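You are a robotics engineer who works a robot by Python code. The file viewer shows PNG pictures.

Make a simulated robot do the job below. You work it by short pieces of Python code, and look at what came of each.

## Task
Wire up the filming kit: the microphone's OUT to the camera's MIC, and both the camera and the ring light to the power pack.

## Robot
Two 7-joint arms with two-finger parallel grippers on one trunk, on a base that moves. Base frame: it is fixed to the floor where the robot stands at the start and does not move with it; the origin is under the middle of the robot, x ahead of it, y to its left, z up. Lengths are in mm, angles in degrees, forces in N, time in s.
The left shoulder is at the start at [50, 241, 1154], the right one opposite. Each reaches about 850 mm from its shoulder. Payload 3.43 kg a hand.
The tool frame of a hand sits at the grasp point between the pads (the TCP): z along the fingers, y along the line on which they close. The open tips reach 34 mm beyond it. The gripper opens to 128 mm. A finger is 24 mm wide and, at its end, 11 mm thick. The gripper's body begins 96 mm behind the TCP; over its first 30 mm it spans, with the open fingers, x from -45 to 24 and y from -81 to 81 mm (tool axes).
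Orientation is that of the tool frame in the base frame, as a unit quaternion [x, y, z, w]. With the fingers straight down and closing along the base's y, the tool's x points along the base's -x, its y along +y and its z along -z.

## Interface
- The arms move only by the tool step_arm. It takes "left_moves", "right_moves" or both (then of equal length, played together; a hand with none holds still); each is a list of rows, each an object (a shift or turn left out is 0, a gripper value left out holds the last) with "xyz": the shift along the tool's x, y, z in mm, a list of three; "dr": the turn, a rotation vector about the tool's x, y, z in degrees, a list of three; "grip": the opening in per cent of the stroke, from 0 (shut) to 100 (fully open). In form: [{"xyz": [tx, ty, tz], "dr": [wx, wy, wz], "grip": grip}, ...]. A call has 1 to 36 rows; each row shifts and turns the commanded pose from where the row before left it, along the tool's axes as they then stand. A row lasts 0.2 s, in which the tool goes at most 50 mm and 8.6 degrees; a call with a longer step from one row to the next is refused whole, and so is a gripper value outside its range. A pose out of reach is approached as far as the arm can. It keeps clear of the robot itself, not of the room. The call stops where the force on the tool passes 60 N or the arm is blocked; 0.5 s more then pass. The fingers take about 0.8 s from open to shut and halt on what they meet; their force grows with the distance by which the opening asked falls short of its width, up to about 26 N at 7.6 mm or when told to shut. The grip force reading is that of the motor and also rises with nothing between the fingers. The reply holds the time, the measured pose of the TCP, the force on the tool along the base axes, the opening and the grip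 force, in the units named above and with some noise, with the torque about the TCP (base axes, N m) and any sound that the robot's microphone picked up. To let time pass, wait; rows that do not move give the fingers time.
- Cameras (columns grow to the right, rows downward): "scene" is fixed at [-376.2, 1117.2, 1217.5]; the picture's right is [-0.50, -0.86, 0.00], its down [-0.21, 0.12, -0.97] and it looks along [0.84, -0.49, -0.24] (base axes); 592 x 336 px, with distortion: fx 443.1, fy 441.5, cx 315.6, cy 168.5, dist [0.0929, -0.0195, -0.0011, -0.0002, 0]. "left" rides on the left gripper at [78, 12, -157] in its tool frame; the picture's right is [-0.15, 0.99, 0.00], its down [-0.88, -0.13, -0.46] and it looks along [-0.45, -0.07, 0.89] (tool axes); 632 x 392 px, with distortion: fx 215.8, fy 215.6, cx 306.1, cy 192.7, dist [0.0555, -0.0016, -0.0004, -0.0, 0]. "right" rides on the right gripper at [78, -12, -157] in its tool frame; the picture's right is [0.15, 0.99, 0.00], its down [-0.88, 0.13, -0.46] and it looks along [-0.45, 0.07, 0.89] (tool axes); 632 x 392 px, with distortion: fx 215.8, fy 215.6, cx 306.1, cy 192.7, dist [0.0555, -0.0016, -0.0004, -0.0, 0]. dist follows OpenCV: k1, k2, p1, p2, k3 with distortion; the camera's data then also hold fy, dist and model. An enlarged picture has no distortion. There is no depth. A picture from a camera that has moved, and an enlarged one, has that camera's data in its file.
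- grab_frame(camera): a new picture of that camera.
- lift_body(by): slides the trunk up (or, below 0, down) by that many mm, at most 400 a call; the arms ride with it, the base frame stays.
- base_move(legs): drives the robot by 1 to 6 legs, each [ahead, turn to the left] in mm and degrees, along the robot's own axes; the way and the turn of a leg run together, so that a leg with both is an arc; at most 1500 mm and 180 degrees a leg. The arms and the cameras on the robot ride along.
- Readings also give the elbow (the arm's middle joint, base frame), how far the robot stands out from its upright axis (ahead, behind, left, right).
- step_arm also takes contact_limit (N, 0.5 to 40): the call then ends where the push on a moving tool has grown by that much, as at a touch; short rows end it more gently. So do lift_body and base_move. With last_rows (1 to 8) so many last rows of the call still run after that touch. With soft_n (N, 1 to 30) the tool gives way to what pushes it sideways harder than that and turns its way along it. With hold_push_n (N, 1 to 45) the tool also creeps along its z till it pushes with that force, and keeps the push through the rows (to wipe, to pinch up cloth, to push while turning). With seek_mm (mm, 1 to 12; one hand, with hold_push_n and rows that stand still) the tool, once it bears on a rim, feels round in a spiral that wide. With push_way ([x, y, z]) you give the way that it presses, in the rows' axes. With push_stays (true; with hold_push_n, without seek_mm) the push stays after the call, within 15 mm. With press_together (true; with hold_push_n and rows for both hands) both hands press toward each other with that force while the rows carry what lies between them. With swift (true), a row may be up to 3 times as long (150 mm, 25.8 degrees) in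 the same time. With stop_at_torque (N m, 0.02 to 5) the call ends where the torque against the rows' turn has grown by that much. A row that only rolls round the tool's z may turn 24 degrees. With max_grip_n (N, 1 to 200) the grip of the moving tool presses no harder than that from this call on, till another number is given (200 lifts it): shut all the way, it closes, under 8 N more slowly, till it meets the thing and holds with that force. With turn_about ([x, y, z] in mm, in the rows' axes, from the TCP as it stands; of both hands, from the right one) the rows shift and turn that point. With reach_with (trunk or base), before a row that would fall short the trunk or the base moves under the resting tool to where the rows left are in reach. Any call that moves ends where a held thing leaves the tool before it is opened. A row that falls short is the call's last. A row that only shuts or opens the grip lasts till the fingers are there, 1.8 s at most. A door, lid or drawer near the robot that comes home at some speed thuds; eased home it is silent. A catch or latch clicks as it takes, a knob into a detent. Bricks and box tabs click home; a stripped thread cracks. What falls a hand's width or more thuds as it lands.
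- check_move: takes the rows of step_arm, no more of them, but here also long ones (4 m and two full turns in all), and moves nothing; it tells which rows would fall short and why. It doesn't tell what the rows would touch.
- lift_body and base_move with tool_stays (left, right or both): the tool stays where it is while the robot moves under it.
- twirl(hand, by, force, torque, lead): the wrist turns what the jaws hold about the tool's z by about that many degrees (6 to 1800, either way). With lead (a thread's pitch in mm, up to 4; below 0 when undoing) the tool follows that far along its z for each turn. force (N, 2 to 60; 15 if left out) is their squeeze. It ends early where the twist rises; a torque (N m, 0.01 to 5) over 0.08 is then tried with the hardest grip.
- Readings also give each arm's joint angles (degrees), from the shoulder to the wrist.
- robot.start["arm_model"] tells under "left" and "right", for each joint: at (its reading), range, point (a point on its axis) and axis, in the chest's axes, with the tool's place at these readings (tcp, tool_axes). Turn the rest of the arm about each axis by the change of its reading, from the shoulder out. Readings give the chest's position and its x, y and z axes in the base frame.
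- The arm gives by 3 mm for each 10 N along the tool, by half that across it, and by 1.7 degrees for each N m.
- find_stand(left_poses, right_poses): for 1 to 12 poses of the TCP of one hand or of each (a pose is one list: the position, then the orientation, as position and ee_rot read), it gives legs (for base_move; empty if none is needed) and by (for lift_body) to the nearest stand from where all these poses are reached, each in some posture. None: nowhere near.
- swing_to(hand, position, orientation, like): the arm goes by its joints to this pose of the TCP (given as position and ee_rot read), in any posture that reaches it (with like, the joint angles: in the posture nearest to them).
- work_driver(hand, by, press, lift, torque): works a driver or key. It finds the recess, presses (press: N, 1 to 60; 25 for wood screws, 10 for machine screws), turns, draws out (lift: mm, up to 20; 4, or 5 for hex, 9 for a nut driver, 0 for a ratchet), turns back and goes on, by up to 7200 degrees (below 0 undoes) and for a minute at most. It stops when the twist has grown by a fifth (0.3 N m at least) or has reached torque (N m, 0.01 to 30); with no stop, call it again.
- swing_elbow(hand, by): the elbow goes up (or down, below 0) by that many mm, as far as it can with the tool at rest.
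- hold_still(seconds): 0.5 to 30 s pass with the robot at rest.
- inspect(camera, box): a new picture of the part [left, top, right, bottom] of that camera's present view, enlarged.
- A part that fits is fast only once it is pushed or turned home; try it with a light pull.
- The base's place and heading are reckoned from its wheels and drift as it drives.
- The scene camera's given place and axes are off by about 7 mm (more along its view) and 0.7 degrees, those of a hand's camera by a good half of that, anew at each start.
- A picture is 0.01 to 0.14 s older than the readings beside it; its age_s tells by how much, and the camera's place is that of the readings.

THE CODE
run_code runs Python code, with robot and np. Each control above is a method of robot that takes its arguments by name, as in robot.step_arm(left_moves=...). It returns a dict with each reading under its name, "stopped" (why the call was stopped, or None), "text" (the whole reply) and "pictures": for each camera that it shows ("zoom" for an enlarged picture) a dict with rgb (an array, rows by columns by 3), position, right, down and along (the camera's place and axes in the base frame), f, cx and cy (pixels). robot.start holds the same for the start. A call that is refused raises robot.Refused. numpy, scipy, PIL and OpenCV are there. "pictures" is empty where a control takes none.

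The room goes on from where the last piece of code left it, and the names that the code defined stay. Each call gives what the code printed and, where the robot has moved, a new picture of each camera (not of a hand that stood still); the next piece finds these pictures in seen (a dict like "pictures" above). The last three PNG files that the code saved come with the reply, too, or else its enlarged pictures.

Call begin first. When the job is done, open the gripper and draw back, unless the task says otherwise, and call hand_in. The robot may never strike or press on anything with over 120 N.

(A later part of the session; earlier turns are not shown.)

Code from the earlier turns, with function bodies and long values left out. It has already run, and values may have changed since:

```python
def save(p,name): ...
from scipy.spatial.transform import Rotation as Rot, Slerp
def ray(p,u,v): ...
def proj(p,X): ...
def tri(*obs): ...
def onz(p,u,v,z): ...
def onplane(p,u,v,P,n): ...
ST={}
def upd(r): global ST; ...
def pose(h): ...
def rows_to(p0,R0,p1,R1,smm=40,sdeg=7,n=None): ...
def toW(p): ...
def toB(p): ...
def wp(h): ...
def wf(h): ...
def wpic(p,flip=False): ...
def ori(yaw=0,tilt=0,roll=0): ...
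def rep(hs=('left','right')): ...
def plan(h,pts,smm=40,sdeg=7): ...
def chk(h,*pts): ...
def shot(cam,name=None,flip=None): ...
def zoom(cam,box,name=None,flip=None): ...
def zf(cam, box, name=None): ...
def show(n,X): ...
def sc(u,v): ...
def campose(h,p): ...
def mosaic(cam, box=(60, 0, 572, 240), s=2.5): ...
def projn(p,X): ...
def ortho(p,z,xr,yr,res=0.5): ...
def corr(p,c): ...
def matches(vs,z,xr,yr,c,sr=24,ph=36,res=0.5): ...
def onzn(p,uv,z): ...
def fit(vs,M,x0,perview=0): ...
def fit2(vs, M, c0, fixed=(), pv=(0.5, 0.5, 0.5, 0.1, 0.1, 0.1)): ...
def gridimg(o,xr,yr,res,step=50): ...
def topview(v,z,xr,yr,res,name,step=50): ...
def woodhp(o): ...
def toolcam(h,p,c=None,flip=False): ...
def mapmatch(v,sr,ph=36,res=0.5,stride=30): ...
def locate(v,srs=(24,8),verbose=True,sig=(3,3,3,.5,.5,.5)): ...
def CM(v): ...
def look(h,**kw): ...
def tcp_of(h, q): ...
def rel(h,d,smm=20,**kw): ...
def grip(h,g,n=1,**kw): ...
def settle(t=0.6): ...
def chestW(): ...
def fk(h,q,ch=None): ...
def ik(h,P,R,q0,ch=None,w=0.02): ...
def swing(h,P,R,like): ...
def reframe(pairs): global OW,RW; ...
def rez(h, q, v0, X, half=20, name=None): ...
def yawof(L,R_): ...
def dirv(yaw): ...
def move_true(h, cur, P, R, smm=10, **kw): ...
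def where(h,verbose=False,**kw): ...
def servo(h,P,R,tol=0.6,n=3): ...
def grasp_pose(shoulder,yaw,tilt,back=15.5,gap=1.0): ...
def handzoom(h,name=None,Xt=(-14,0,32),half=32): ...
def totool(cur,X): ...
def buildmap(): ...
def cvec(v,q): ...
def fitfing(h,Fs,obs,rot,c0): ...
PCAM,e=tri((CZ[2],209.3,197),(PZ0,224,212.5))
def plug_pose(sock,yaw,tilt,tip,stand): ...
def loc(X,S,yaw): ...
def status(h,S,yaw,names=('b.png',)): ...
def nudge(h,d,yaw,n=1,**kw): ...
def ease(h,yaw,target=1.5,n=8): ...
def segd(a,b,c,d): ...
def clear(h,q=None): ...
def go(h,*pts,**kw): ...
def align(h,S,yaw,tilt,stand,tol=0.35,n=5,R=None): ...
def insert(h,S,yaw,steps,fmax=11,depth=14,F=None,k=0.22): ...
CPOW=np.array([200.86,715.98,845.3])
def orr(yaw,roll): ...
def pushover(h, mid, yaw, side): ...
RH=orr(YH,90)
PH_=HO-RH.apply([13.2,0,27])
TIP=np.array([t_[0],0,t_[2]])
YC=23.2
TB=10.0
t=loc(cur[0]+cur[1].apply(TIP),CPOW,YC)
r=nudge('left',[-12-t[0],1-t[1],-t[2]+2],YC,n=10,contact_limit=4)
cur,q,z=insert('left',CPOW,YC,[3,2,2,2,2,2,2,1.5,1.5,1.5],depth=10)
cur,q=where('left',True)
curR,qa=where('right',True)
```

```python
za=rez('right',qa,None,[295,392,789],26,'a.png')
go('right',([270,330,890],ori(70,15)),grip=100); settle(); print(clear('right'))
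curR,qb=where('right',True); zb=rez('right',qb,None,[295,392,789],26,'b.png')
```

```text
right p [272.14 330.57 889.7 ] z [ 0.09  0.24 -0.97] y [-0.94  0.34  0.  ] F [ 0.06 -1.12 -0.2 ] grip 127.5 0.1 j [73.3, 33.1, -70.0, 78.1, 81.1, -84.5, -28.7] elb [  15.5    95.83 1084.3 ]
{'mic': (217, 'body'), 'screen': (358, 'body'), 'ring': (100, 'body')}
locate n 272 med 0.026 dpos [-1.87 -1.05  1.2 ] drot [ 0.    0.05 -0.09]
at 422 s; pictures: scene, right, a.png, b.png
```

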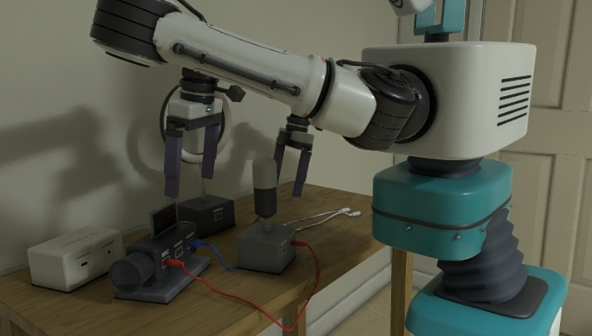

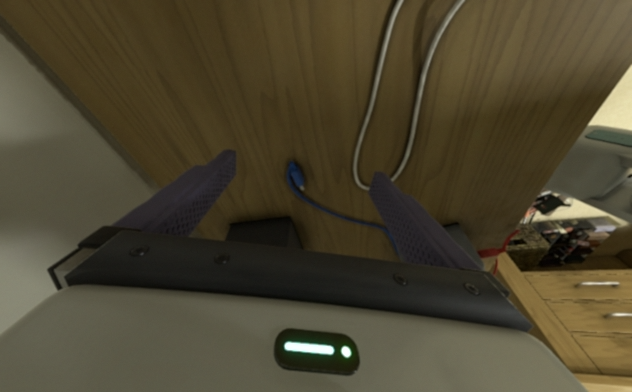

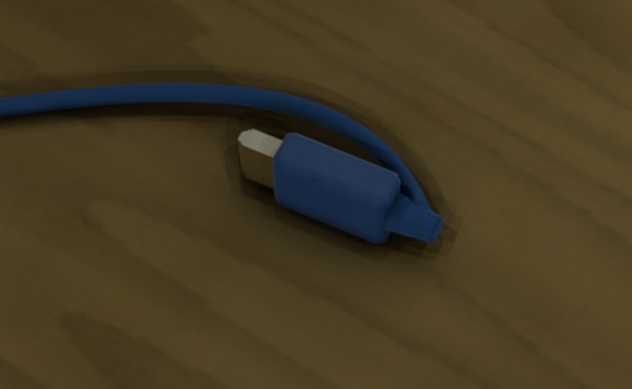

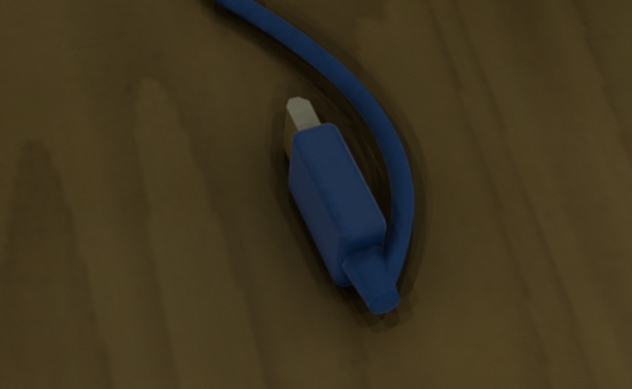

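```python
tp,e=tri((za,241,134),(zb,297,98)); sh,e2=tri((za,286,137),(zb,312,128)); bk,e3=tri((za,395,182),(zb,362,232)); print(tp,e,sh,e2,bk,e3)
ywb=np.degrees(np.arctan2(*(tp-bk)[[1,0]])); print(ywb)
Pb,Rb=grasp_pose(sh,ywb,12,back=10,gap=8); print(Pb)
go('right',(Pb+[0,0,35],Rb),grip=14); settle(); print(clear('right'))
cur,q=servo('right',Pb+[0,0,16],Rb,tol=1.0,n=2)
move_true('right',cur,Pb,Rb,smm=3,contact_limit=4); settle(0.5)
cur,q=where('right'); print(cur[0]-Pb,wf('right')); rez('right',q,None,sh-dirv(ywb)*12-[0,0,8],32,'a.png')
```

```text
[295.14 410.46 793.54] [0.0, 0.0] [295.59 399.13 799.4 ] [1.0, 1.0] [298.86 375.19 799.58] [1.0, 1.0]
96.03274351352312
[297.39 382.16 823.75]
right p [296.28 379.4  859.3 ] z [-0.02  0.21 -0.98] y [-0.99 -0.11  0.  ] F [ 0.22 -0.75 -0.8 ] grip 18.0 0.0 j [75.2, 17.3, -72.8, 55.8, 81.8, -86.5, -60.7] elb [  48.08  171.4  1085.7 ]
{'mic': (204, 'body'), 'screen': (321, 'wrist'), 'ring': (29, 'body')}
err [  2.55   3.82 -20.75] [0.03 0.06 0.02]
err [-0.35 -0.86 -0.17] [0.04 0.04 0.04]
[-0.76  1.27 -0.49] [-0.42  0.29 -0.2 ]
at 428 s; pictures: scene, right, a.png
```

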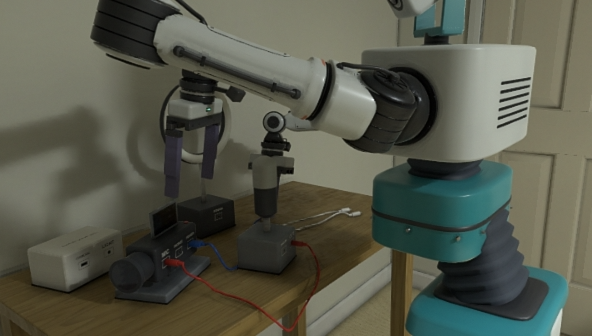

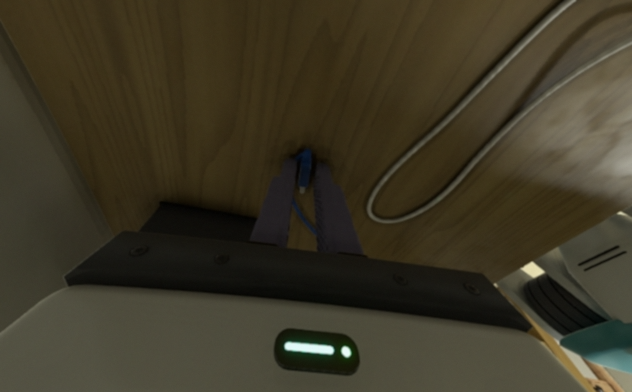

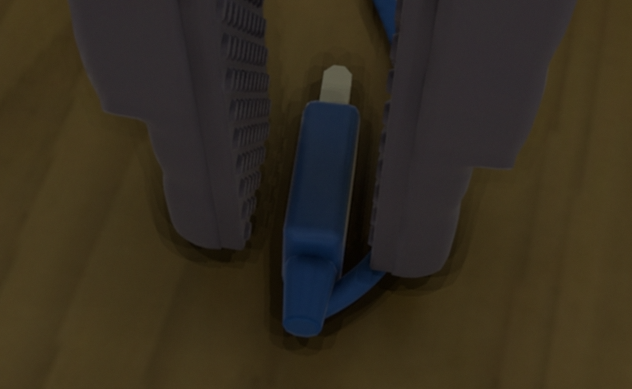

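```python
go('right',(Pb+[0,0,35],Rb),([255,310,880],ori(90,0)),smm=12)
Pb2,Rb2=grasp_pose(sh-dirv(ywb)*22,ywb-180,0,back=11,gap=9); print(Pb2)
PL2=np.array([240,430,823.])
for P_,R_,q0 in [(Pb2+[0,0,25],Rb2,[76,17,-73,56,80,-88,120]),(Pb2,Rb2,[76,17,-73,56,80,-88,120]),(PL2+[0,0,30],ori(45,0),[76,17,-73,76,80,-88,10]),(PL2+[0,0,30],ori(130,0),[76,17,-73,76,80,-88,-70]),(PL2+[0,0,30],ori(175,0),[76,17,-73,76,80,-88,-120])]:
    q_,e=ik('right',P_,R_,np.array(q0,float)); print(q_,round(e,2),clear('right',q_))
go('right',([230,300,930],ori(30,30)),grip=100); settle()
curR,qr=where('right',True); save(qr,'a.png'); Pq=shot('right','b.png',True)
```

```text
right p [256.4  308.38 879.  ] z [ 0. -0. -1.] y [-1. -0.  0.] F [ 0.18 -0.08  0.1 ] grip 18.0 0.0 j [78.5, 29.3, -78.2, 75.9, 78.8, -93.3, -45.6] elb [  29.39  110.43 1104.  ]
[296.75 388.19 823.  ]
[ 77.38  10.66 -78.23  53.09  74.5  -89.91 124.73] 0.0 {'mic': (154, 'cam'), 'screen': (240, 'cam'), 'ring': (22, 'wrist')}
[ 75.3    9.97 -79.01  51.31  73.53 -87.35 123.9 ] 0.0 {'mic': (154, 'cam'), 'screen': (234, 'cam'), 'ring': (22, 'wrist')}
[ 76.27  13.04 -79.79  70.26  75.04 -91.96  10.37] 0.0 {'mic': (92, 'body'), 'screen': (212, 'body'), 'ring': (61, 'body')}
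[ 76.45  13.09 -80.09  70.3   75.31 -91.78 -74.56] 0.0 {'mic': (126, 'wrist'), 'screen': (218, 'body'), 'ring': (52, 'cam')}
[  76.26   13.07  -79.79   70.31   75.04  -91.97 -119.6 ] 0.0 {'mic': (103, 'body'), 'screen': (204, 'body'), 'ring': (18, 'cam')}
right p [230.73 299.82 929.4 ] z [ 0.43  0.25 -0.87] y [-0.5   0.87  0.01] F [0.74 0.45 0.3 ] grip 128.1 0.0 j [67.9, 53.1, -66.1, 111.8, 67.6, -72.9, 25.6] elb [ -57.6     9.58 1087.3 ]
locate n 355 med 0.033 dpos [-1.83 -1.82 -0.61] drot [-0.09 -0.02  0.  ]
at 434 s; pictures: scene, right, a.png, b.png
```

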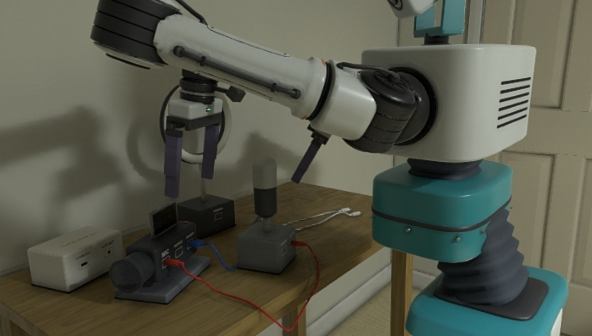

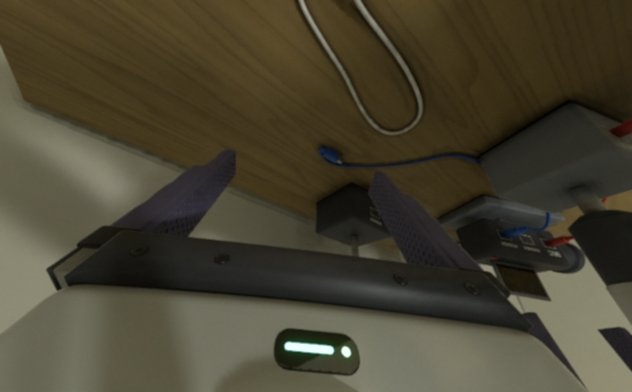

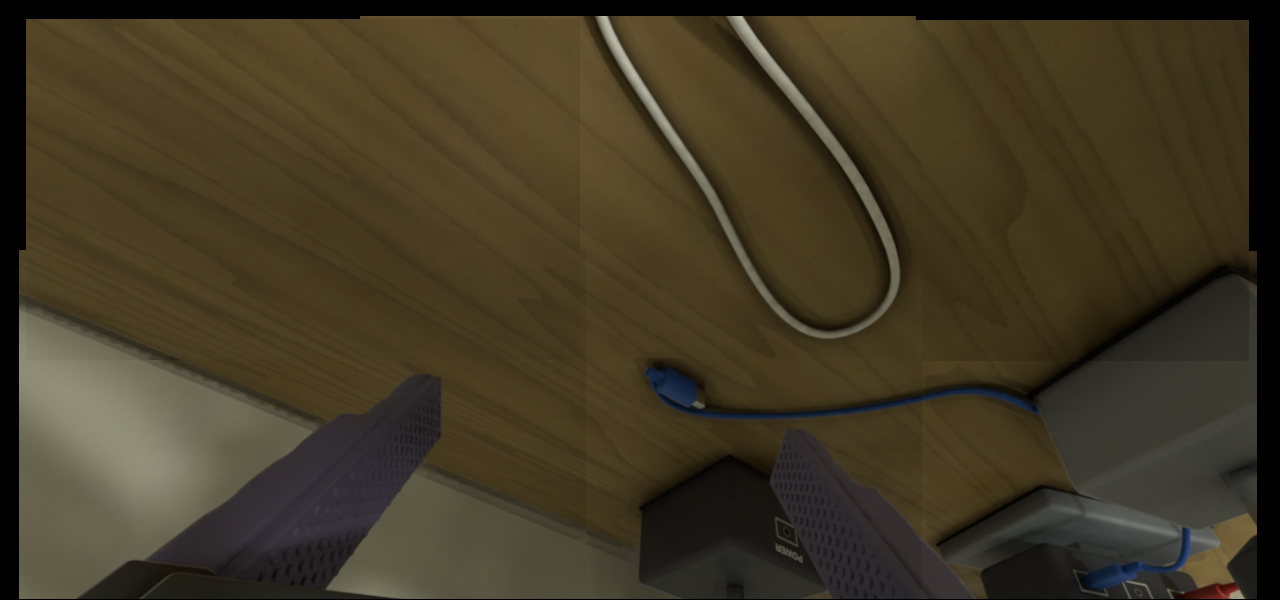

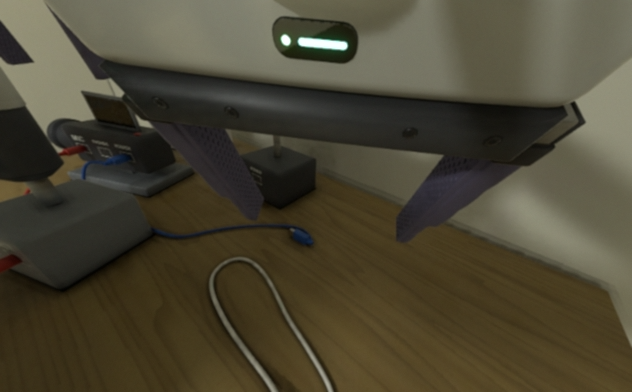

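```python
Pb2,Rb2=grasp_pose(sh-dirv(ywb)*22,ywb-180,-12,back=11,gap=8); print(Pb2)
for P_,R_,q0 in [(Pb2+[0,0,30],Rb2,[76,17,-73,56,80,-88,120]),(Pb2,Rb2,[76,17,-73,56,80,-88,120]),(PL2+[0,0,30],ori(45,-12),[76,17,-73,76,80,-88,10]),(PL2+[0,0,30],ori(0,-12),[76,17,-73,76,80,-88,60]),(PL2+[0,0,30],ori(175,-12),[76,17,-73,76,80,-88,-120])]:
    q_,e=ik('right',P_,R_,np.array(q0,float)); print(q_,round(e,2),clear('right',q_))
go('right',([250,320,890],ori(-60,-5)),(Pb2+[-10,-20,40],Rb2),(Pb2+[0,0,32],Rb2),grip=14,smm=20); settle(); print(clear('right'))
cur,q=servo('right',Pb2+[0,0,16],Rb2,tol=1.0,n=2)
move_true('right',cur,Pb2,Rb2,smm=3,contact_limit=4); settle(0.5)
cur,q=where('right'); print(cur[0]-Pb2,wf('right')); rez('right',q,None,sh-dirv(ywb)*12-[0,0,8],32,'a.png')
```

```text
[297.49 381.16 823.75]
[ 74.61  16.94 -72.16  55.52  80.88 -86.33 119.33] 0.0 {'mic': (185, 'cam'), 'screen': (284, 'cam'), 'ring': (44, 'wrist')}
[ 72.18  16.12 -72.98  53.4   79.89 -83.36 117.77] 0.0 {'mic': (184, 'cam'), 'screen': (277, 'cam'), 'ring': (48, 'wrist')}
[  78.68    1.99  -82.11   51.13   77.19 -100.62    3.18] 0.01 {'mic': (93, 'body'), 'screen': (196, 'body'), 'ring': (43, 'body')}
[ 77.18   5.18 -77.94  50.56  81.64 -98.75  44.26] 0.01 {'mic': (134, 'body'), 'screen': (208, 'body'), 'ring': (23, 'wrist')}
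[  75.15   17.61  -82.05   84.21   64.32  -87.7  -109.97] 0.01 {'mic': (85, 'body'), 'screen': (202, 'body'), 'ring': (53, 'cam')}
right p [294.81 380.8  857.1 ] z [-0.02  0.2  -0.98] y [0.99 0.11 0.  ] F [-0.04 -0.09 -0.4 ] grip 17.9 0.0 j [70.1, 15.4, -61.3, 56.7, 71.5, -91.8, 118.9] elb [  45.55  178.92 1056.9 ]
{'mic': (185, 'cam'), 'screen': (285, 'cam'), 'ring': (45, 'body')}
err [  2.26   2.65 -18.15] [ 0.18  0.29 -0.07]
err [ 0.56  0.94 -0.86] [-0.22 -0.02 -0.06]
err [ 0.42 -0.52  0.16] [-0.22 -0.02 -0.07]
[ 1.14  0.69 -0.71] [0.35 0.07 0.1 ]
at 443 s; pictures: scene, right, a.png
```

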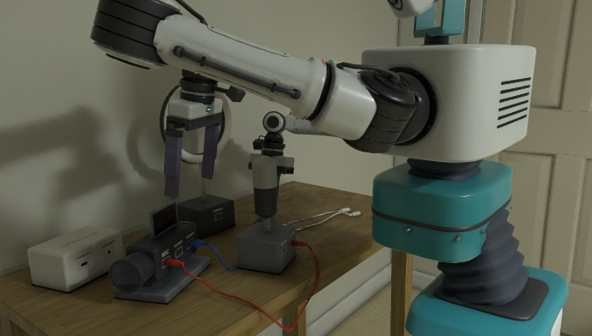

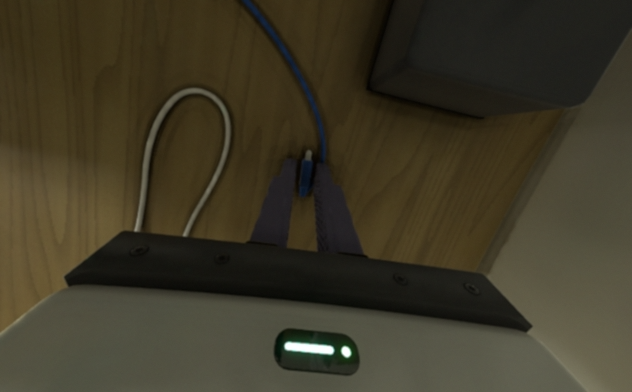

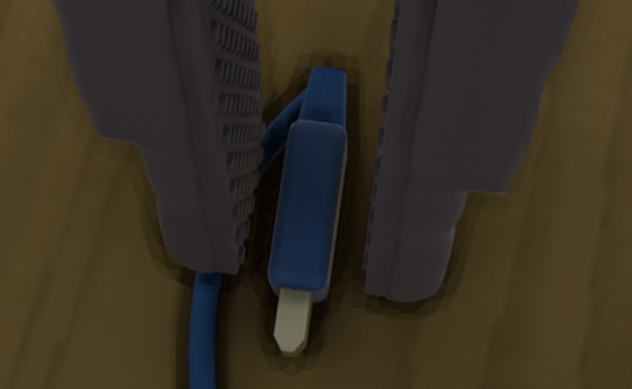

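```python
grip('right',0,4)
def at_tip(xy,z,yaw,tilt):
    R=ori(yaw,tilt); return np.array([xy[0],xy[1],z])-R.apply([0,0,34]),R
zt=(cur[0]+cur[1].apply([0,0,34]))[2]; print(zt)
go('right',at_tip((295,385),zt+14,-84,-12),at_tip((270,365),zt+14,-30,-12),at_tip((258,350),zt+14,40,-12),at_tip((255,345),zt+12,120,-12),smm=10,sdeg=6); settle(); print(clear('right'))
Pd,Rd=at_tip((255,345),zt+0.5,120,-12)
cur,q=where('right'); move_true('right',cur,Pd,Rd,smm=3,contact_limit=3); settle(0.5)
grip('right',14,2); rel('right',[0,0,40],smm=10); grip('right',100,1); settle(1)
curR,qa=where('right'); za=rez('right',qa,None,[255,345,789],28,'a.png')
go('right',([250,330,890],ori(20,5)),([255,335,870],ori(-60,0))); settle()
curR,qb=where('right'); zb=rez('right',qb,None,[255,345,789],28,'b.png')
```

```text
right grip 7.7 26.2 None
789.8066708197898
right p [251.25 350.1  837.9 ] z [ 0.11 -0.18 -0.98] y [-0.86 -0.5  -0.  ] F [-1.64  0.49  0.  ] grip 7.7 26.0 j [76.9, 20.8, -86.2, 77.6, 67.4, -91.8, -63.7] elb [  43.61  151.88 1091.6 ]
{'mic': (158, 'wrist'), 'screen': (285, 'body'), 'ring': (73, 'body')}
STOPPED stopped in row 6 (right hand): the force on the tool changed by as much as was asked; the commanded pose now lies on the row's line, as far along as the tool got
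right grip 17.9 0.0 None
right p [253.17 351.78 861.8 ] z [ 0.11 -0.18 -0.98] y [-0.86 -0.5  -0.  ] F [ 0.39 -0.6  -0.1 ] grip 17.9 0.1 j [78.8, 20.5, -84.5, 77.5, 68.6, -94.5, -64.2] elb [  47.07  157.14 1101.7 ]
right grip 127.8 0.2 None
right p [255.41 335.47 868.9 ] z [-0.01  0.01 -1.  ] y [ 0.87  0.5  -0.  ] F [-0.66  1.26  0.4 ] grip 127.8 0.0 j [67.3, 22.1, -61.2, 73.6, 64.3, -101.8, 103.4] elb [  28.58  143.76 1054.7 ]
at 467 s; pictures: scene, right, a.png, b.png
```

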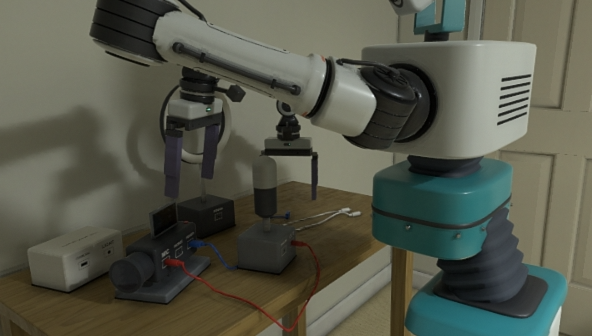

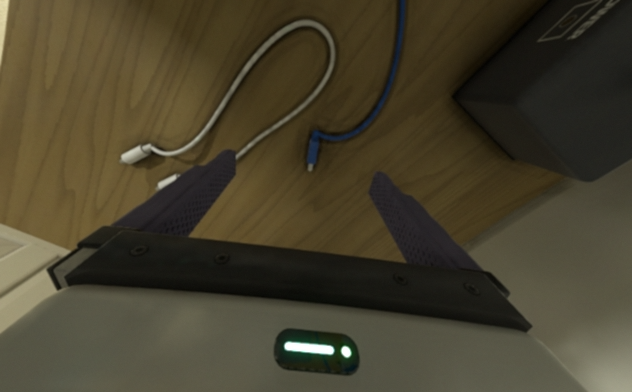

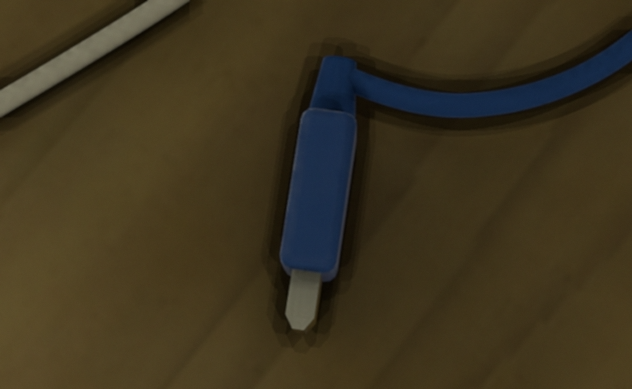

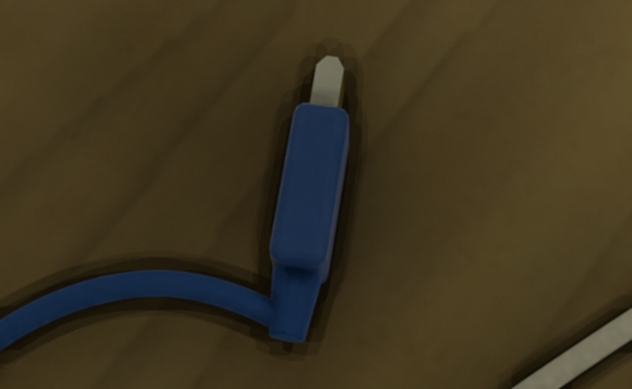

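```python
tp,e=tri((za,301,329),(zb,330,57)); sh,e2=tri((za,309,269),(zb,321,105)); bk,e3=tri((za,329,110),(zb,298,262)); print(tp,e,sh,e2,bk,e3)
ywb=np.degrees(np.arctan2(*(tp-bk)[[1,0]])); print(ywb)
sh=tp-dirv(ywb)*9.6; sh[2]=797.7
Pb,Rb=grasp_pose(sh,ywb,0,back=-13.2,gap=2); print(Pb)
go('right',(Pb+[0,0,40],Rb),grip=15); settle(); print(clear('right'))
cur,q=servo('right',Pb+[0,0,22],Rb,tol=1.0,n=2)
move_true('right',cur,Pb+[0,0,2],Rb,smm=3,contact_limit=5); settle(0.5)
cur,q=servo('right',Pb,Rb,tol=0.6,n=2); z=rez('right',q,None,sh-[0,0,8],30,'a.png'); print(wf('right'))
```

```text
[266.93 327.15 793.86] [0.0, 0.0] [262.37 334.95 795.89] [0.0, 0.0] [249.25 356.47 795.82] [0.0, 0.0]
-58.91583546465284
[268.79 324.06 816.  ]
right p [267.53 321.88 857.4 ] z [ 0.   -0.01 -1.  ] y [ 0.86  0.52 -0.  ] F [-0.32  0.03  0.3 ] grip 19.7 0.1 j [67.3, 22.0, -61.9, 69.8, 63.1, -99.7, 98.9] elb [  29.68  146.55 1052.8 ]
{'mic': (177, 'cam'), 'screen': (316, 'cam'), 'ring': (69, 'body')}
err [  0.63   3.52 -20.46] [0.32 0.03 0.09]
err [-0.2  -1.91  1.24] [-0.38  0.01  0.07]
err [-0.63 -0.71 -0.2 ] [ 0.33 -0.08  0.06]
err [-0.    0.46 -2.88] [-0.38 -0.    0.07]
err [ 0.17 -0.28 -0.25] [ 0.31 -0.09  0.02]
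[ 0.87 -0.26  0.6 ]
at 476 s; pictures: scene, right, a.png
```

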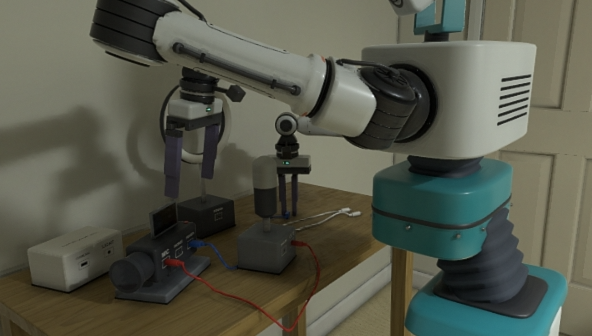

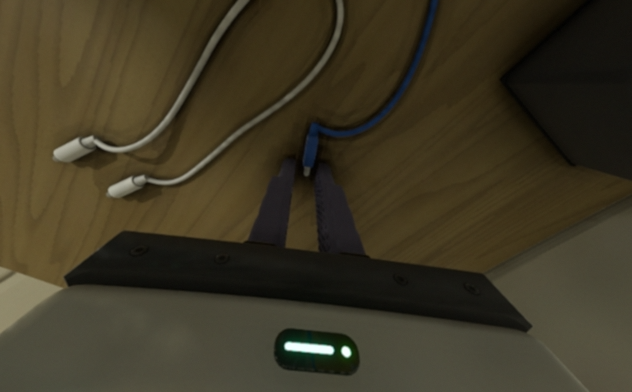

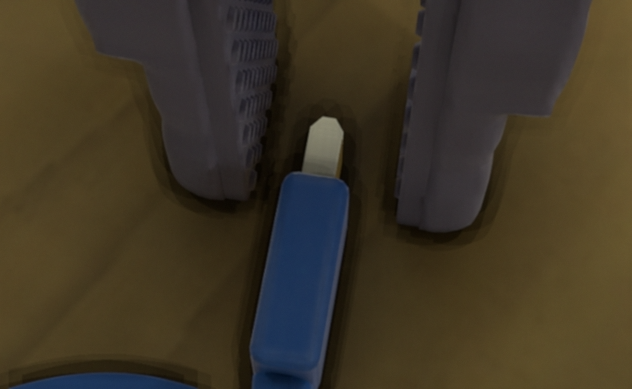

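```python
grip('right',0,4)
go('right',([258,345,865],ori(-50,0)),([235,400,890],ori(0,0)),smm=15,sdeg=6)
upd(robot.swing_elbow(hand='right',by=60))
path=[([222,430,905],orr(5,40)),(PH_,RH)]
r=chk('right',*path)
if 'every row' in r['text']:
    go('right',*path,smm=15,sdeg=5); settle(1); print(clear('right'))
    HZ=handzoom('right','b.png',Xt=(18,0,27),half=30); curR,qR=where('right',True); print(curR[0]-PH_)
    SHO=curR[0]+curR[1].apply([12.0,0,27.8]); axR=-curR[1].as_matrix()[:,0]; ywh=np.degrees(np.arctan2(axR[1],axR[0])); print(SHO,axR,ywh,curR[1].as_matrix()[:,2])
    TB=8; RL=ori(ywh,TB); PL=SHO-dirv(ywh)*16-RL.apply([0,0,27]); print(PL)
    path=[([165,720,1100],ori(15,10)),([PL[0],PL[1]+10,1100],RL),(PL+[0,5,60],RL)]
    r=chk('left',*path)
    if 'every row' in r['text']:
        go('left',*path[:2],grip=27,smm=30); print(clear('left'))
        go('left',path[2],smm=20); settle(); print(clear('left'))
        cur,q=where('left',True); print(cur[0]-PL); zl=rez('left',q,None,SHO-dirv(ywh)*10,32,'a.png')
```

```text
right grip 3.4 25.8 None
right p [235.26 399.75 891.6 ] z [ 0.01  0.   -1.  ] y [-0.  1.  0.] F [-0.62 -0.17 -0.3 ] grip 3.4 25.7 j [72.7, 17.3, -68.4, 76.9, 69.6, -101.2, 53.8] elb [  42.9   170.48 1073.3 ]
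right every row is in reach
right p [212.49 429.35 899.5 ] z [-0.05  1.   -0.  ] y [0. 0. 1.] F [ 0.24 -0.21  0.2 ] grip 3.4 26.4 j [40.9, 29.8, -47.0, 63.8, 140.2, -73.1, -7.9] elb [-57.14 106.37 956.3 ]
{'mic': (220, 'wrist'), 'screen': (359, 'wrist'), 'ring': (146, 'body')}
locate n 92 med 0.039 dpos [-0.35 -4.18 -1.37] drot [ 0.04  0.01 -0.13]
[-0.59 -4.    0.07]
[200.53 451.85 900.07] [ 1.    0.05 -0.  ] 3.0789187798251167 [-0.05  1.   -0.  ]
[180.8  450.78 926.81]
left every row is in reach
left p [ 181.    460.41 1098.7 ] z [ 0.14  0.01 -0.99] y [-0.05  1.   -0.  ] F [ 0.27 -0.88  0.  ] grip 34.6 0.1 j [121.0, 4.5, -99.6, 75.5, -66.1, 89.1, -107.8] elb [  24.78  732.6  1312.6 ]
{'mic': (169, 'body'), 'screen': (310, 'body'), 'ring': (160, 'wrist')}
left p [180.39 455.44 988.4 ] z [ 0.14  0.   -0.99] y [-0.05  1.   -0.  ] F [-0.64 -0.49 -0.2 ] grip 34.6 0.1 j [112.6, 4.8, -106.6, 83.9, -73.7, 77.1, -101.6] elb [  50.06  736.22 1272.8 ]
{'mic': (81, 'body'), 'screen': (236, 'body'), 'ring': (149, 'wrist')}
locate n 342 med 0.027 dpos [-0.2  -2.28 -1.86] drot [ 0.03 -0.14  0.01]
[ 0.    3.66 60.4 ]
at 492 s; pictures: scene, right, left, b.png, a.png
```

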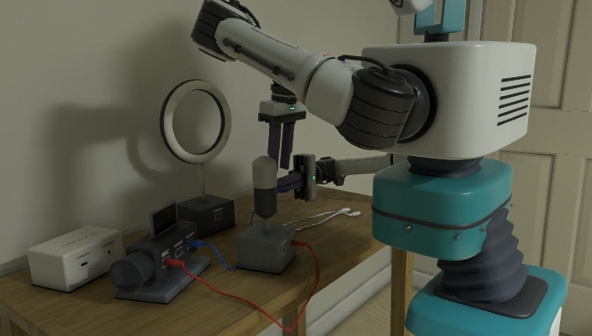

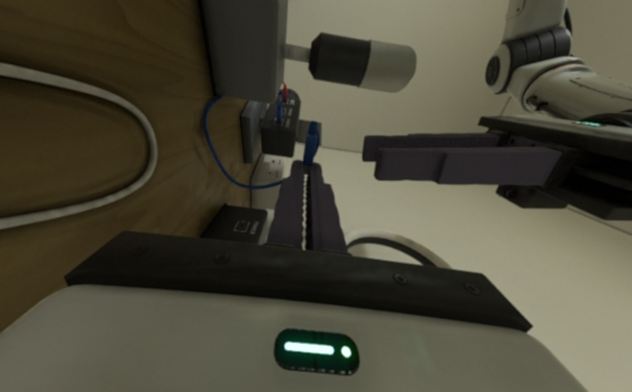

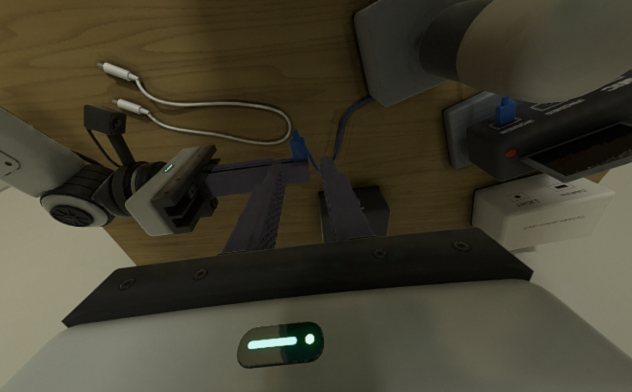

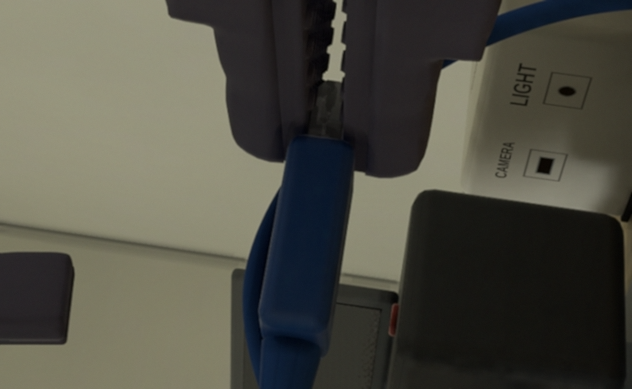

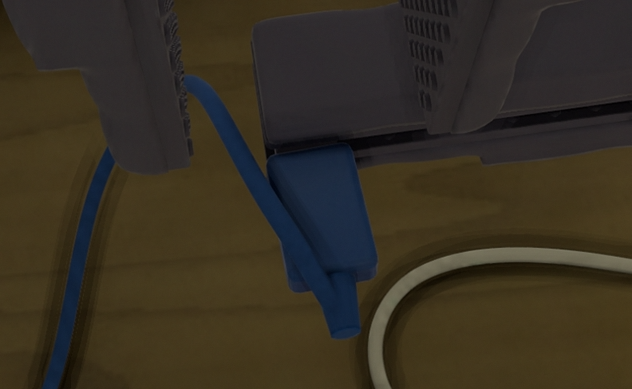

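```python
go('left',([175,470,1130],RL),smm=25)
p,R=wp('right')
chk('right',([235,400,940],orr(-10,45)),([235,390,1000],orr(-25,20)),([215,400,1000],orr(-25,90)))
go('right',([235,400,930],orr(-15,70)),([240,385,975],orr(-30,70)),smm=15,sdeg=5); settle(1); print(clear('right'))
cur,q=where('left'); p,R=wp('right'); zl=rez('left',q,None,p+R.apply([25,0,27]),70,'a.png'); handzoom('right','b.png',Xt=(30,0,27),half=60)
```

```text
left p [ 170.87  468.24 1132.3 ] z [ 0.14  0.01 -0.99] y [-0.05  1.    0.  ] F [-0.32  0.03  0.7 ] grip 34.6 0.1 j [124.3, 5.6, -97.9, 74.8, -63.6, 92.8, -108.9] elb [  16.7   739.13 1327.1 ]
right every row is in reach
right p [241.78 383.02 976.2 ] z [ 0.46  0.82 -0.34] y [0.17 0.3  0.94] F [1.1  1.05 0.  ] grip 3.4 26.0 j [54.3, 57.7, -63.2, 107.1, 107.1, -26.7, 51.6] elb [ -92.67   -5.93 1059.2 ]
{'mic': (230, 'wrist'), 'screen': (389, 'wrist'), 'ring': (158, 'body')}
at 497 s; pictures: scene, right, left, a.png, b.png
```

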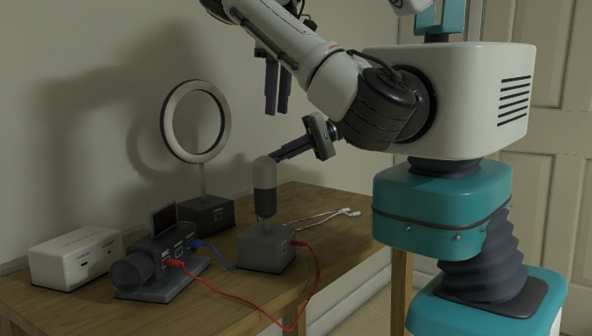

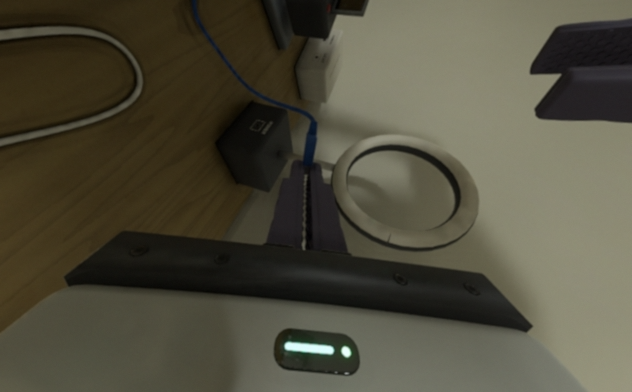

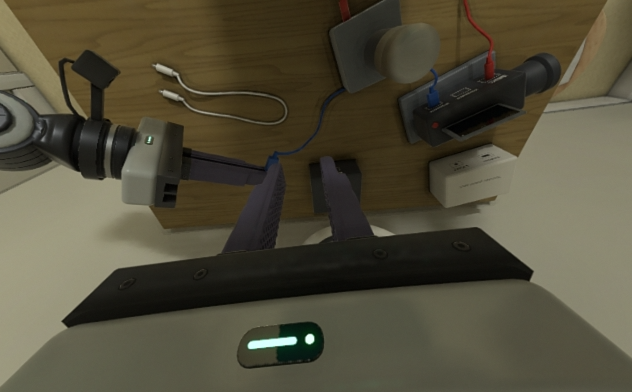

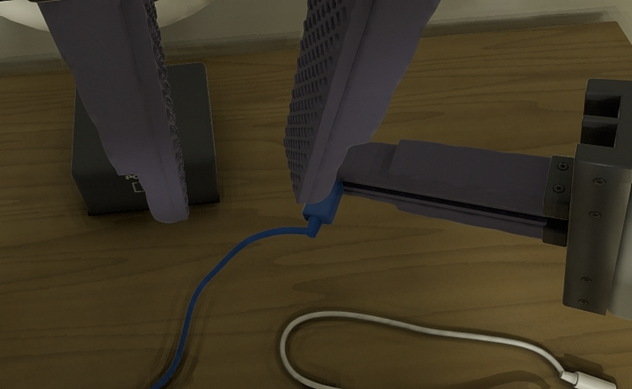

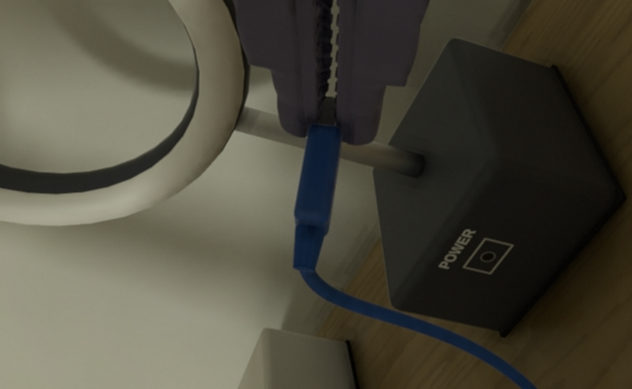

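```python
curR,qR=where('right',True); MRt=curR[1].as_matrix()
SHO=curR[0]+curR[1].apply([12.0,0,27.8]); axR=-MRt[:,0]
RL=Rot.from_matrix(np.stack([MRt[:,0],MRt[:,2],-MRt[:,1]],1))*Rot.from_euler('y',-TB,degrees=True); zL=RL.as_matrix()[:,2]; print(SHO,zL)
PL=SHO-axR*16-RL.apply([0,0,27]); print(PL)
path=[(PL-zL*110,RL),(PL-zL*55,RL)]
r=chk('left',*path,(PL,RL))
q_,e=ik('left',PL,RL,np.array(ST['left_joint angles'])); print(q_,e,clear('left',q_))
if 'every row' in r['text']:
    go('left',*path,smm=20); settle(); print(clear('left'))
    cur,q=where('left',True); print(cur[0]-(PL-zL*55)); zl=rez('left',q,None,SHO-axR*10,32,'a.png')
```

```text
locate n 230 med 0.026 dpos [-2.21 -1.99 -1.28] drot [-0.01  0.09 -0.1 ]
[242.76 408.84 966.26] [-0.05 -0.37 -0.93]
[230.21 426.7  991.33]
left every row is in reach
[  99.07    8.74  -94.39   66.03  -66.3    74.53 -152.96] 0.010157590718138484 {'mic': (97, 'cam'), 'screen': (224, 'body'), 'ring': (73, 'wrist')}
left p [ 234.36  448.57 1042.7 ] z [-0.05 -0.36 -0.93] y [ 0.47  0.81 -0.34] F [-0.24  0.21 -0.1 ] grip 34.6 0.1 j [103.4, 11.1, -92.1, 65.3, -63.6, 79.9, -154.0] elb [  61.37  766.84 1227.1 ]
{'mic': (137, 'cam'), 'screen': (239, 'body'), 'ring': (62, 'body')}
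locate n 457 med 0.024 dpos [-0.5  -1.5  -2.41] drot [-0.   -0.03  0.05]
[ 0.08  0.45 -1.31]
at 500 s; pictures: scene, left, a.png
```

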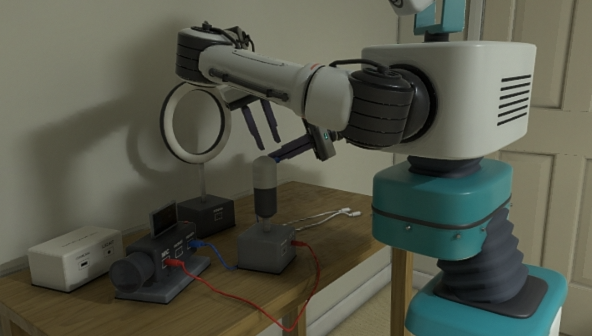

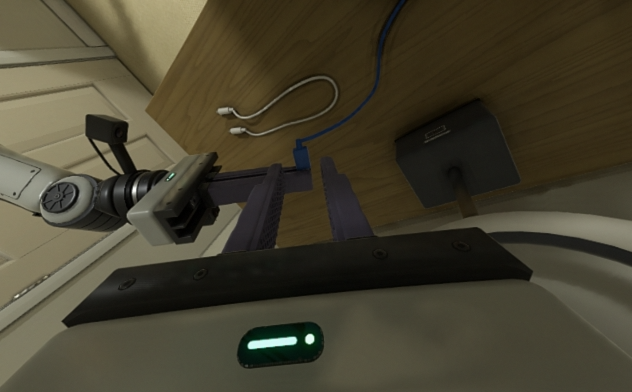

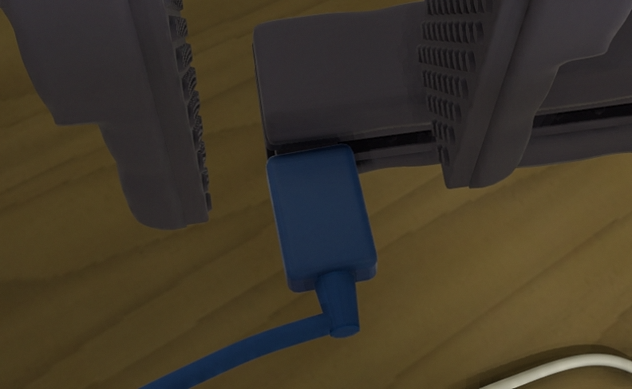

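```python
nrm=MRt[:,1]; wd=MRt[:,2]
C=np.array([onplane(zl,*uv,SHO+nrm*4,nrm) for uv in [(267,157),(353,143),(287,280),(377,264)]]); Lc_=np.array([[(c_-SHO)@axR,(c_-SHO)@wd] for c_ in C]); print(Lc_)
PL=PL+wd*Lc_[:,1].mean()+axR*(Lc_[:2,0].mean())
cur,q=servo('left',PL-zL*24,RL,tol=0.8,n=2)
move_true('left',cur,PL,RL,smm=3,contact_limit=4); settle(0.5)
cur,q=where('left'); e=cur[0]-PL; print(e@axR,e@wd,e@nrm,wf('left'),wf('right'),clear('left')); zl=rez('left',q,None,SHO-axR*10,32,'a.png')
curR,qR=where('right'); zr=rez('right',qR,None,SHO-axR*10,32,'b.png'); print(curR[0]+curR[1].apply([12,0,27.8])-SHO)
```

```text
[[ -2.7    8.02]
 [ -2.19  -8.41]
 [-27.7    7.56]
 [-27.05  -8.7 ]]
err [ -3.89 -10.86 -27.37] [-0.12  0.08 -0.12]
err [0.59 0.15 0.84] [-0.12  0.07 -0.12]
err [-0.65  1.28 -0.63] [-0.11  0.07  0.37]
1.3542468422065592 0.7182159182719695 -0.1559710213350702 [-0.05  0.13 -0.4 ] [-0.8   0.67 -1.1 ] {'mic': (97, 'cam'), 'screen': (222, 'body'), 'ring': (74, 'wrist')}
[-0.06  0.1  -0.01]
at 505 s; pictures: scene, left, a.png, b.png
```

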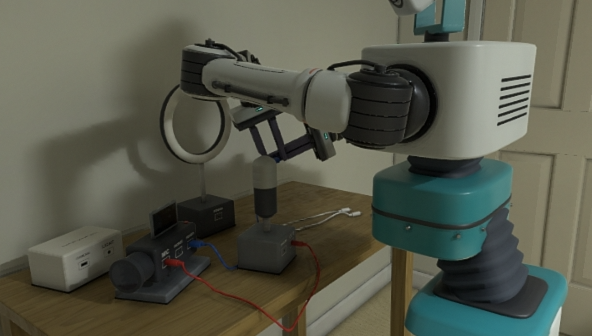

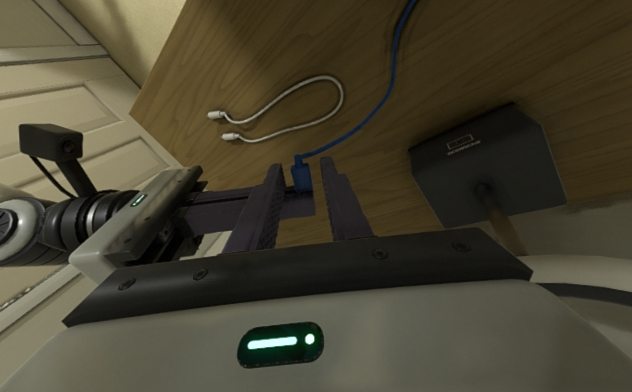

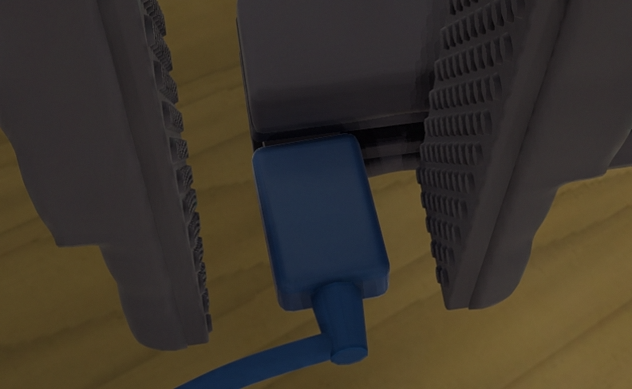

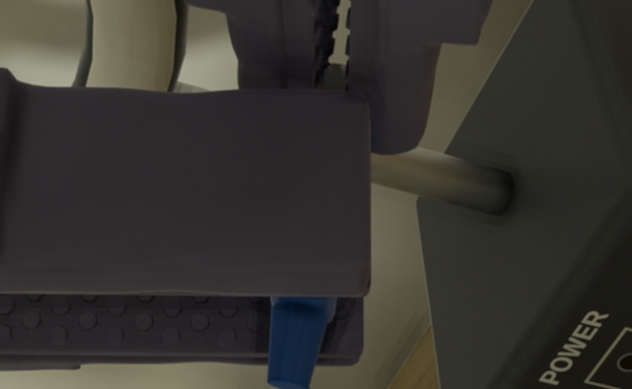

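```python
rel('left',-axR*1.2-wd*0.6); settle(0.5)
grip('left',14,2); grip('left',0,4); print(wf('left'),wf('right'))
grip('right',20,2)
p,R=wp('right'); go('right',(p-R.apply([0,0,30]),R),(p-R.apply([55,0,60]),R),smm=10); settle(1); print(clear('right'))
cur,q=where('left'); c0=cur[0]+cur[1].apply([-15,0,30])
zl=rez('left',q,None,c0,26,'a.png'); curR,qR=where('right',True); zr=rez('right',qR,None,c0,22,'b.png')
```

```text
left p [229.52 429.97 992.7 ] z [-0.05 -0.36 -0.93] y [ 0.47  0.81 -0.34] F [ 0.42 -1.05 -0.2 ] grip 34.6 0.1 j [98.8, 9.4, -94.0, 67.2, -67.0, 74.5, -152.2] elb [  64.11  758.26 1203.1 ]
left grip 17.7 0.4 None
left grip 15.9 25.4 None
[-0.47  0.42  0.2 ] [-0.2  -1.22 -0.3 ]
right grip 25.4 0.1 None
right p [259.97 307.83 996.6 ] z [ 0.47  0.81 -0.35] y [0.17 0.3  0.94] F [-0.16 -0.37  0.3 ] grip 25.4 0.1 j [51.5, 62.8, -54.2, 99.7, 123.5, -37.2, 35.8] elb [-119.88  -23.4  1066.9 ]
{'mic': (311, 'wrist'), 'screen': (467, 'wrist'), 'ring': (197, 'body')}
locate n 248 med 0.025 dpos [-3.14 -2.23 -0.55] drot [-0.06  0.01 -0.12]
at 513 s; pictures: scene, right, left, a.png, b.png
```

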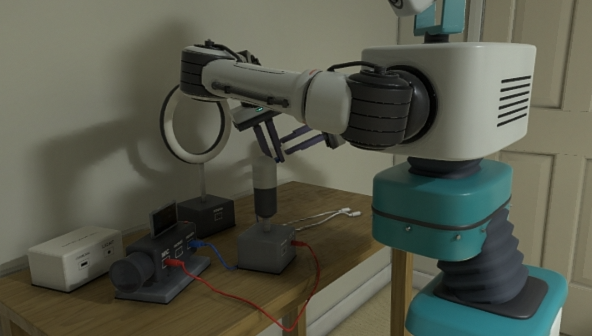

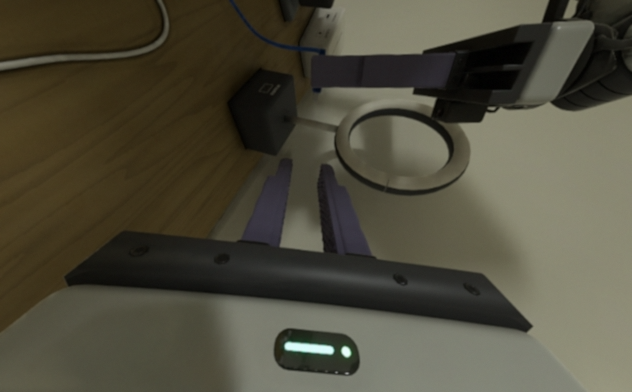

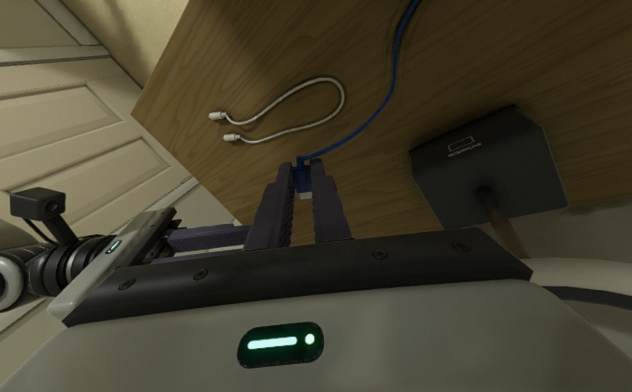

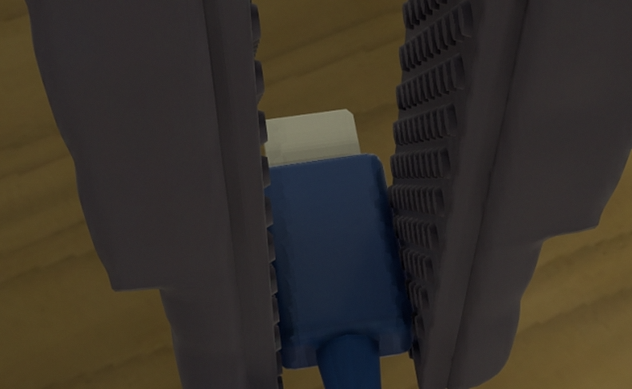

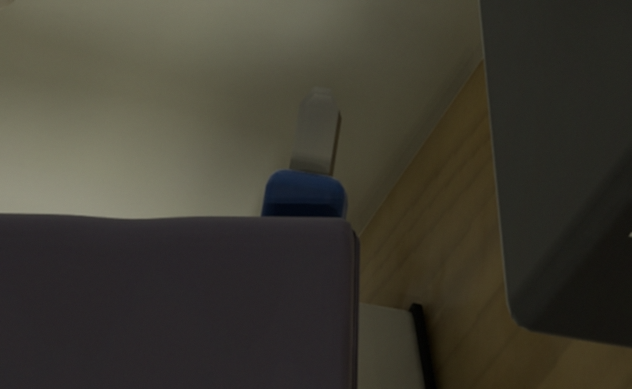

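```python
ny=cur[1].as_matrix()[:,1]
t_=totool(cur,onplane(zr,321,95,cur[0]-ny*5.3,ny)); r_=totool(cur,onplane(zr,311,170,cur[0]-ny*6,ny)); print(t_,r_,np.degrees(np.arctan2(t_[2]-r_[2],r_[0]-t_[0])))
X,e=tri((zl,346,109),(zr,314,95)); print(totool(cur,X),e)
X,e=tri((zl,353,116),(zr,300,108)); print(totool(cur,X),e)
TIP=np.array([t_[0],-0.1,t_[2]]); YP=14.6
go('right',([220,250,990],orr(-20,40)),([170,180,980],ori(0,5)),grip=100)
P,R=plug_pose(PCAM,YP,TB,TIP,14); print(P)
for P_ in (P,P+dirv(YP)*24):
    q_,e=ik('left',P_,R,np.array([100,40,-110,70,-85,75,-140.])); print(q_,round(e,2),clear('left',q_))
path=[([235,470,990],ori(0,8)),([260,570,950],ori(10,8)),([300,700,935],R),([297,790,935],R),([P[0],P[1]+5,930],R)]
r=chk('left',*path,(P,R),(P+dirv(YP)*24,R))
```

```text
[-25.23  -5.3   30.62] [-17.5   -6.    29.78] 6.141234292349496
[-25.59  -5.2   29.63] [0.4, 0.4]
[-23.96  -5.84  28.24] [0.2, 0.2]
right p [172.61 180.8  978.4 ] z [ 0.09 -0.   -1.  ] y [-0.  1. -0.] F [ 0.1  -0.26 -0.4 ] grip 128.1 0.1 j [83.5, 58.8, -71.1, 104.2, 86.3, -100.1, 43.5] elb [ -67.34   -7.78 1143.5 ]
[288.96 858.73 851.38]
[  94.54   47.22 -111.66   71.53  -86.23   67.42 -140.82] 0.0 {'mic': (209, 'cam'), 'screen': (39, 'wrist'), 'ring': (168, 'body')}
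[  92.81   43.14 -110.34   62.55  -84.04   68.03 -145.9 ] 0.0 {'mic': (223, 'cam'), 'screen': (45, 'cam'), 'ring': (166, 'body')}
left every row is in reach
at 516 s; pictures: scene, right
```

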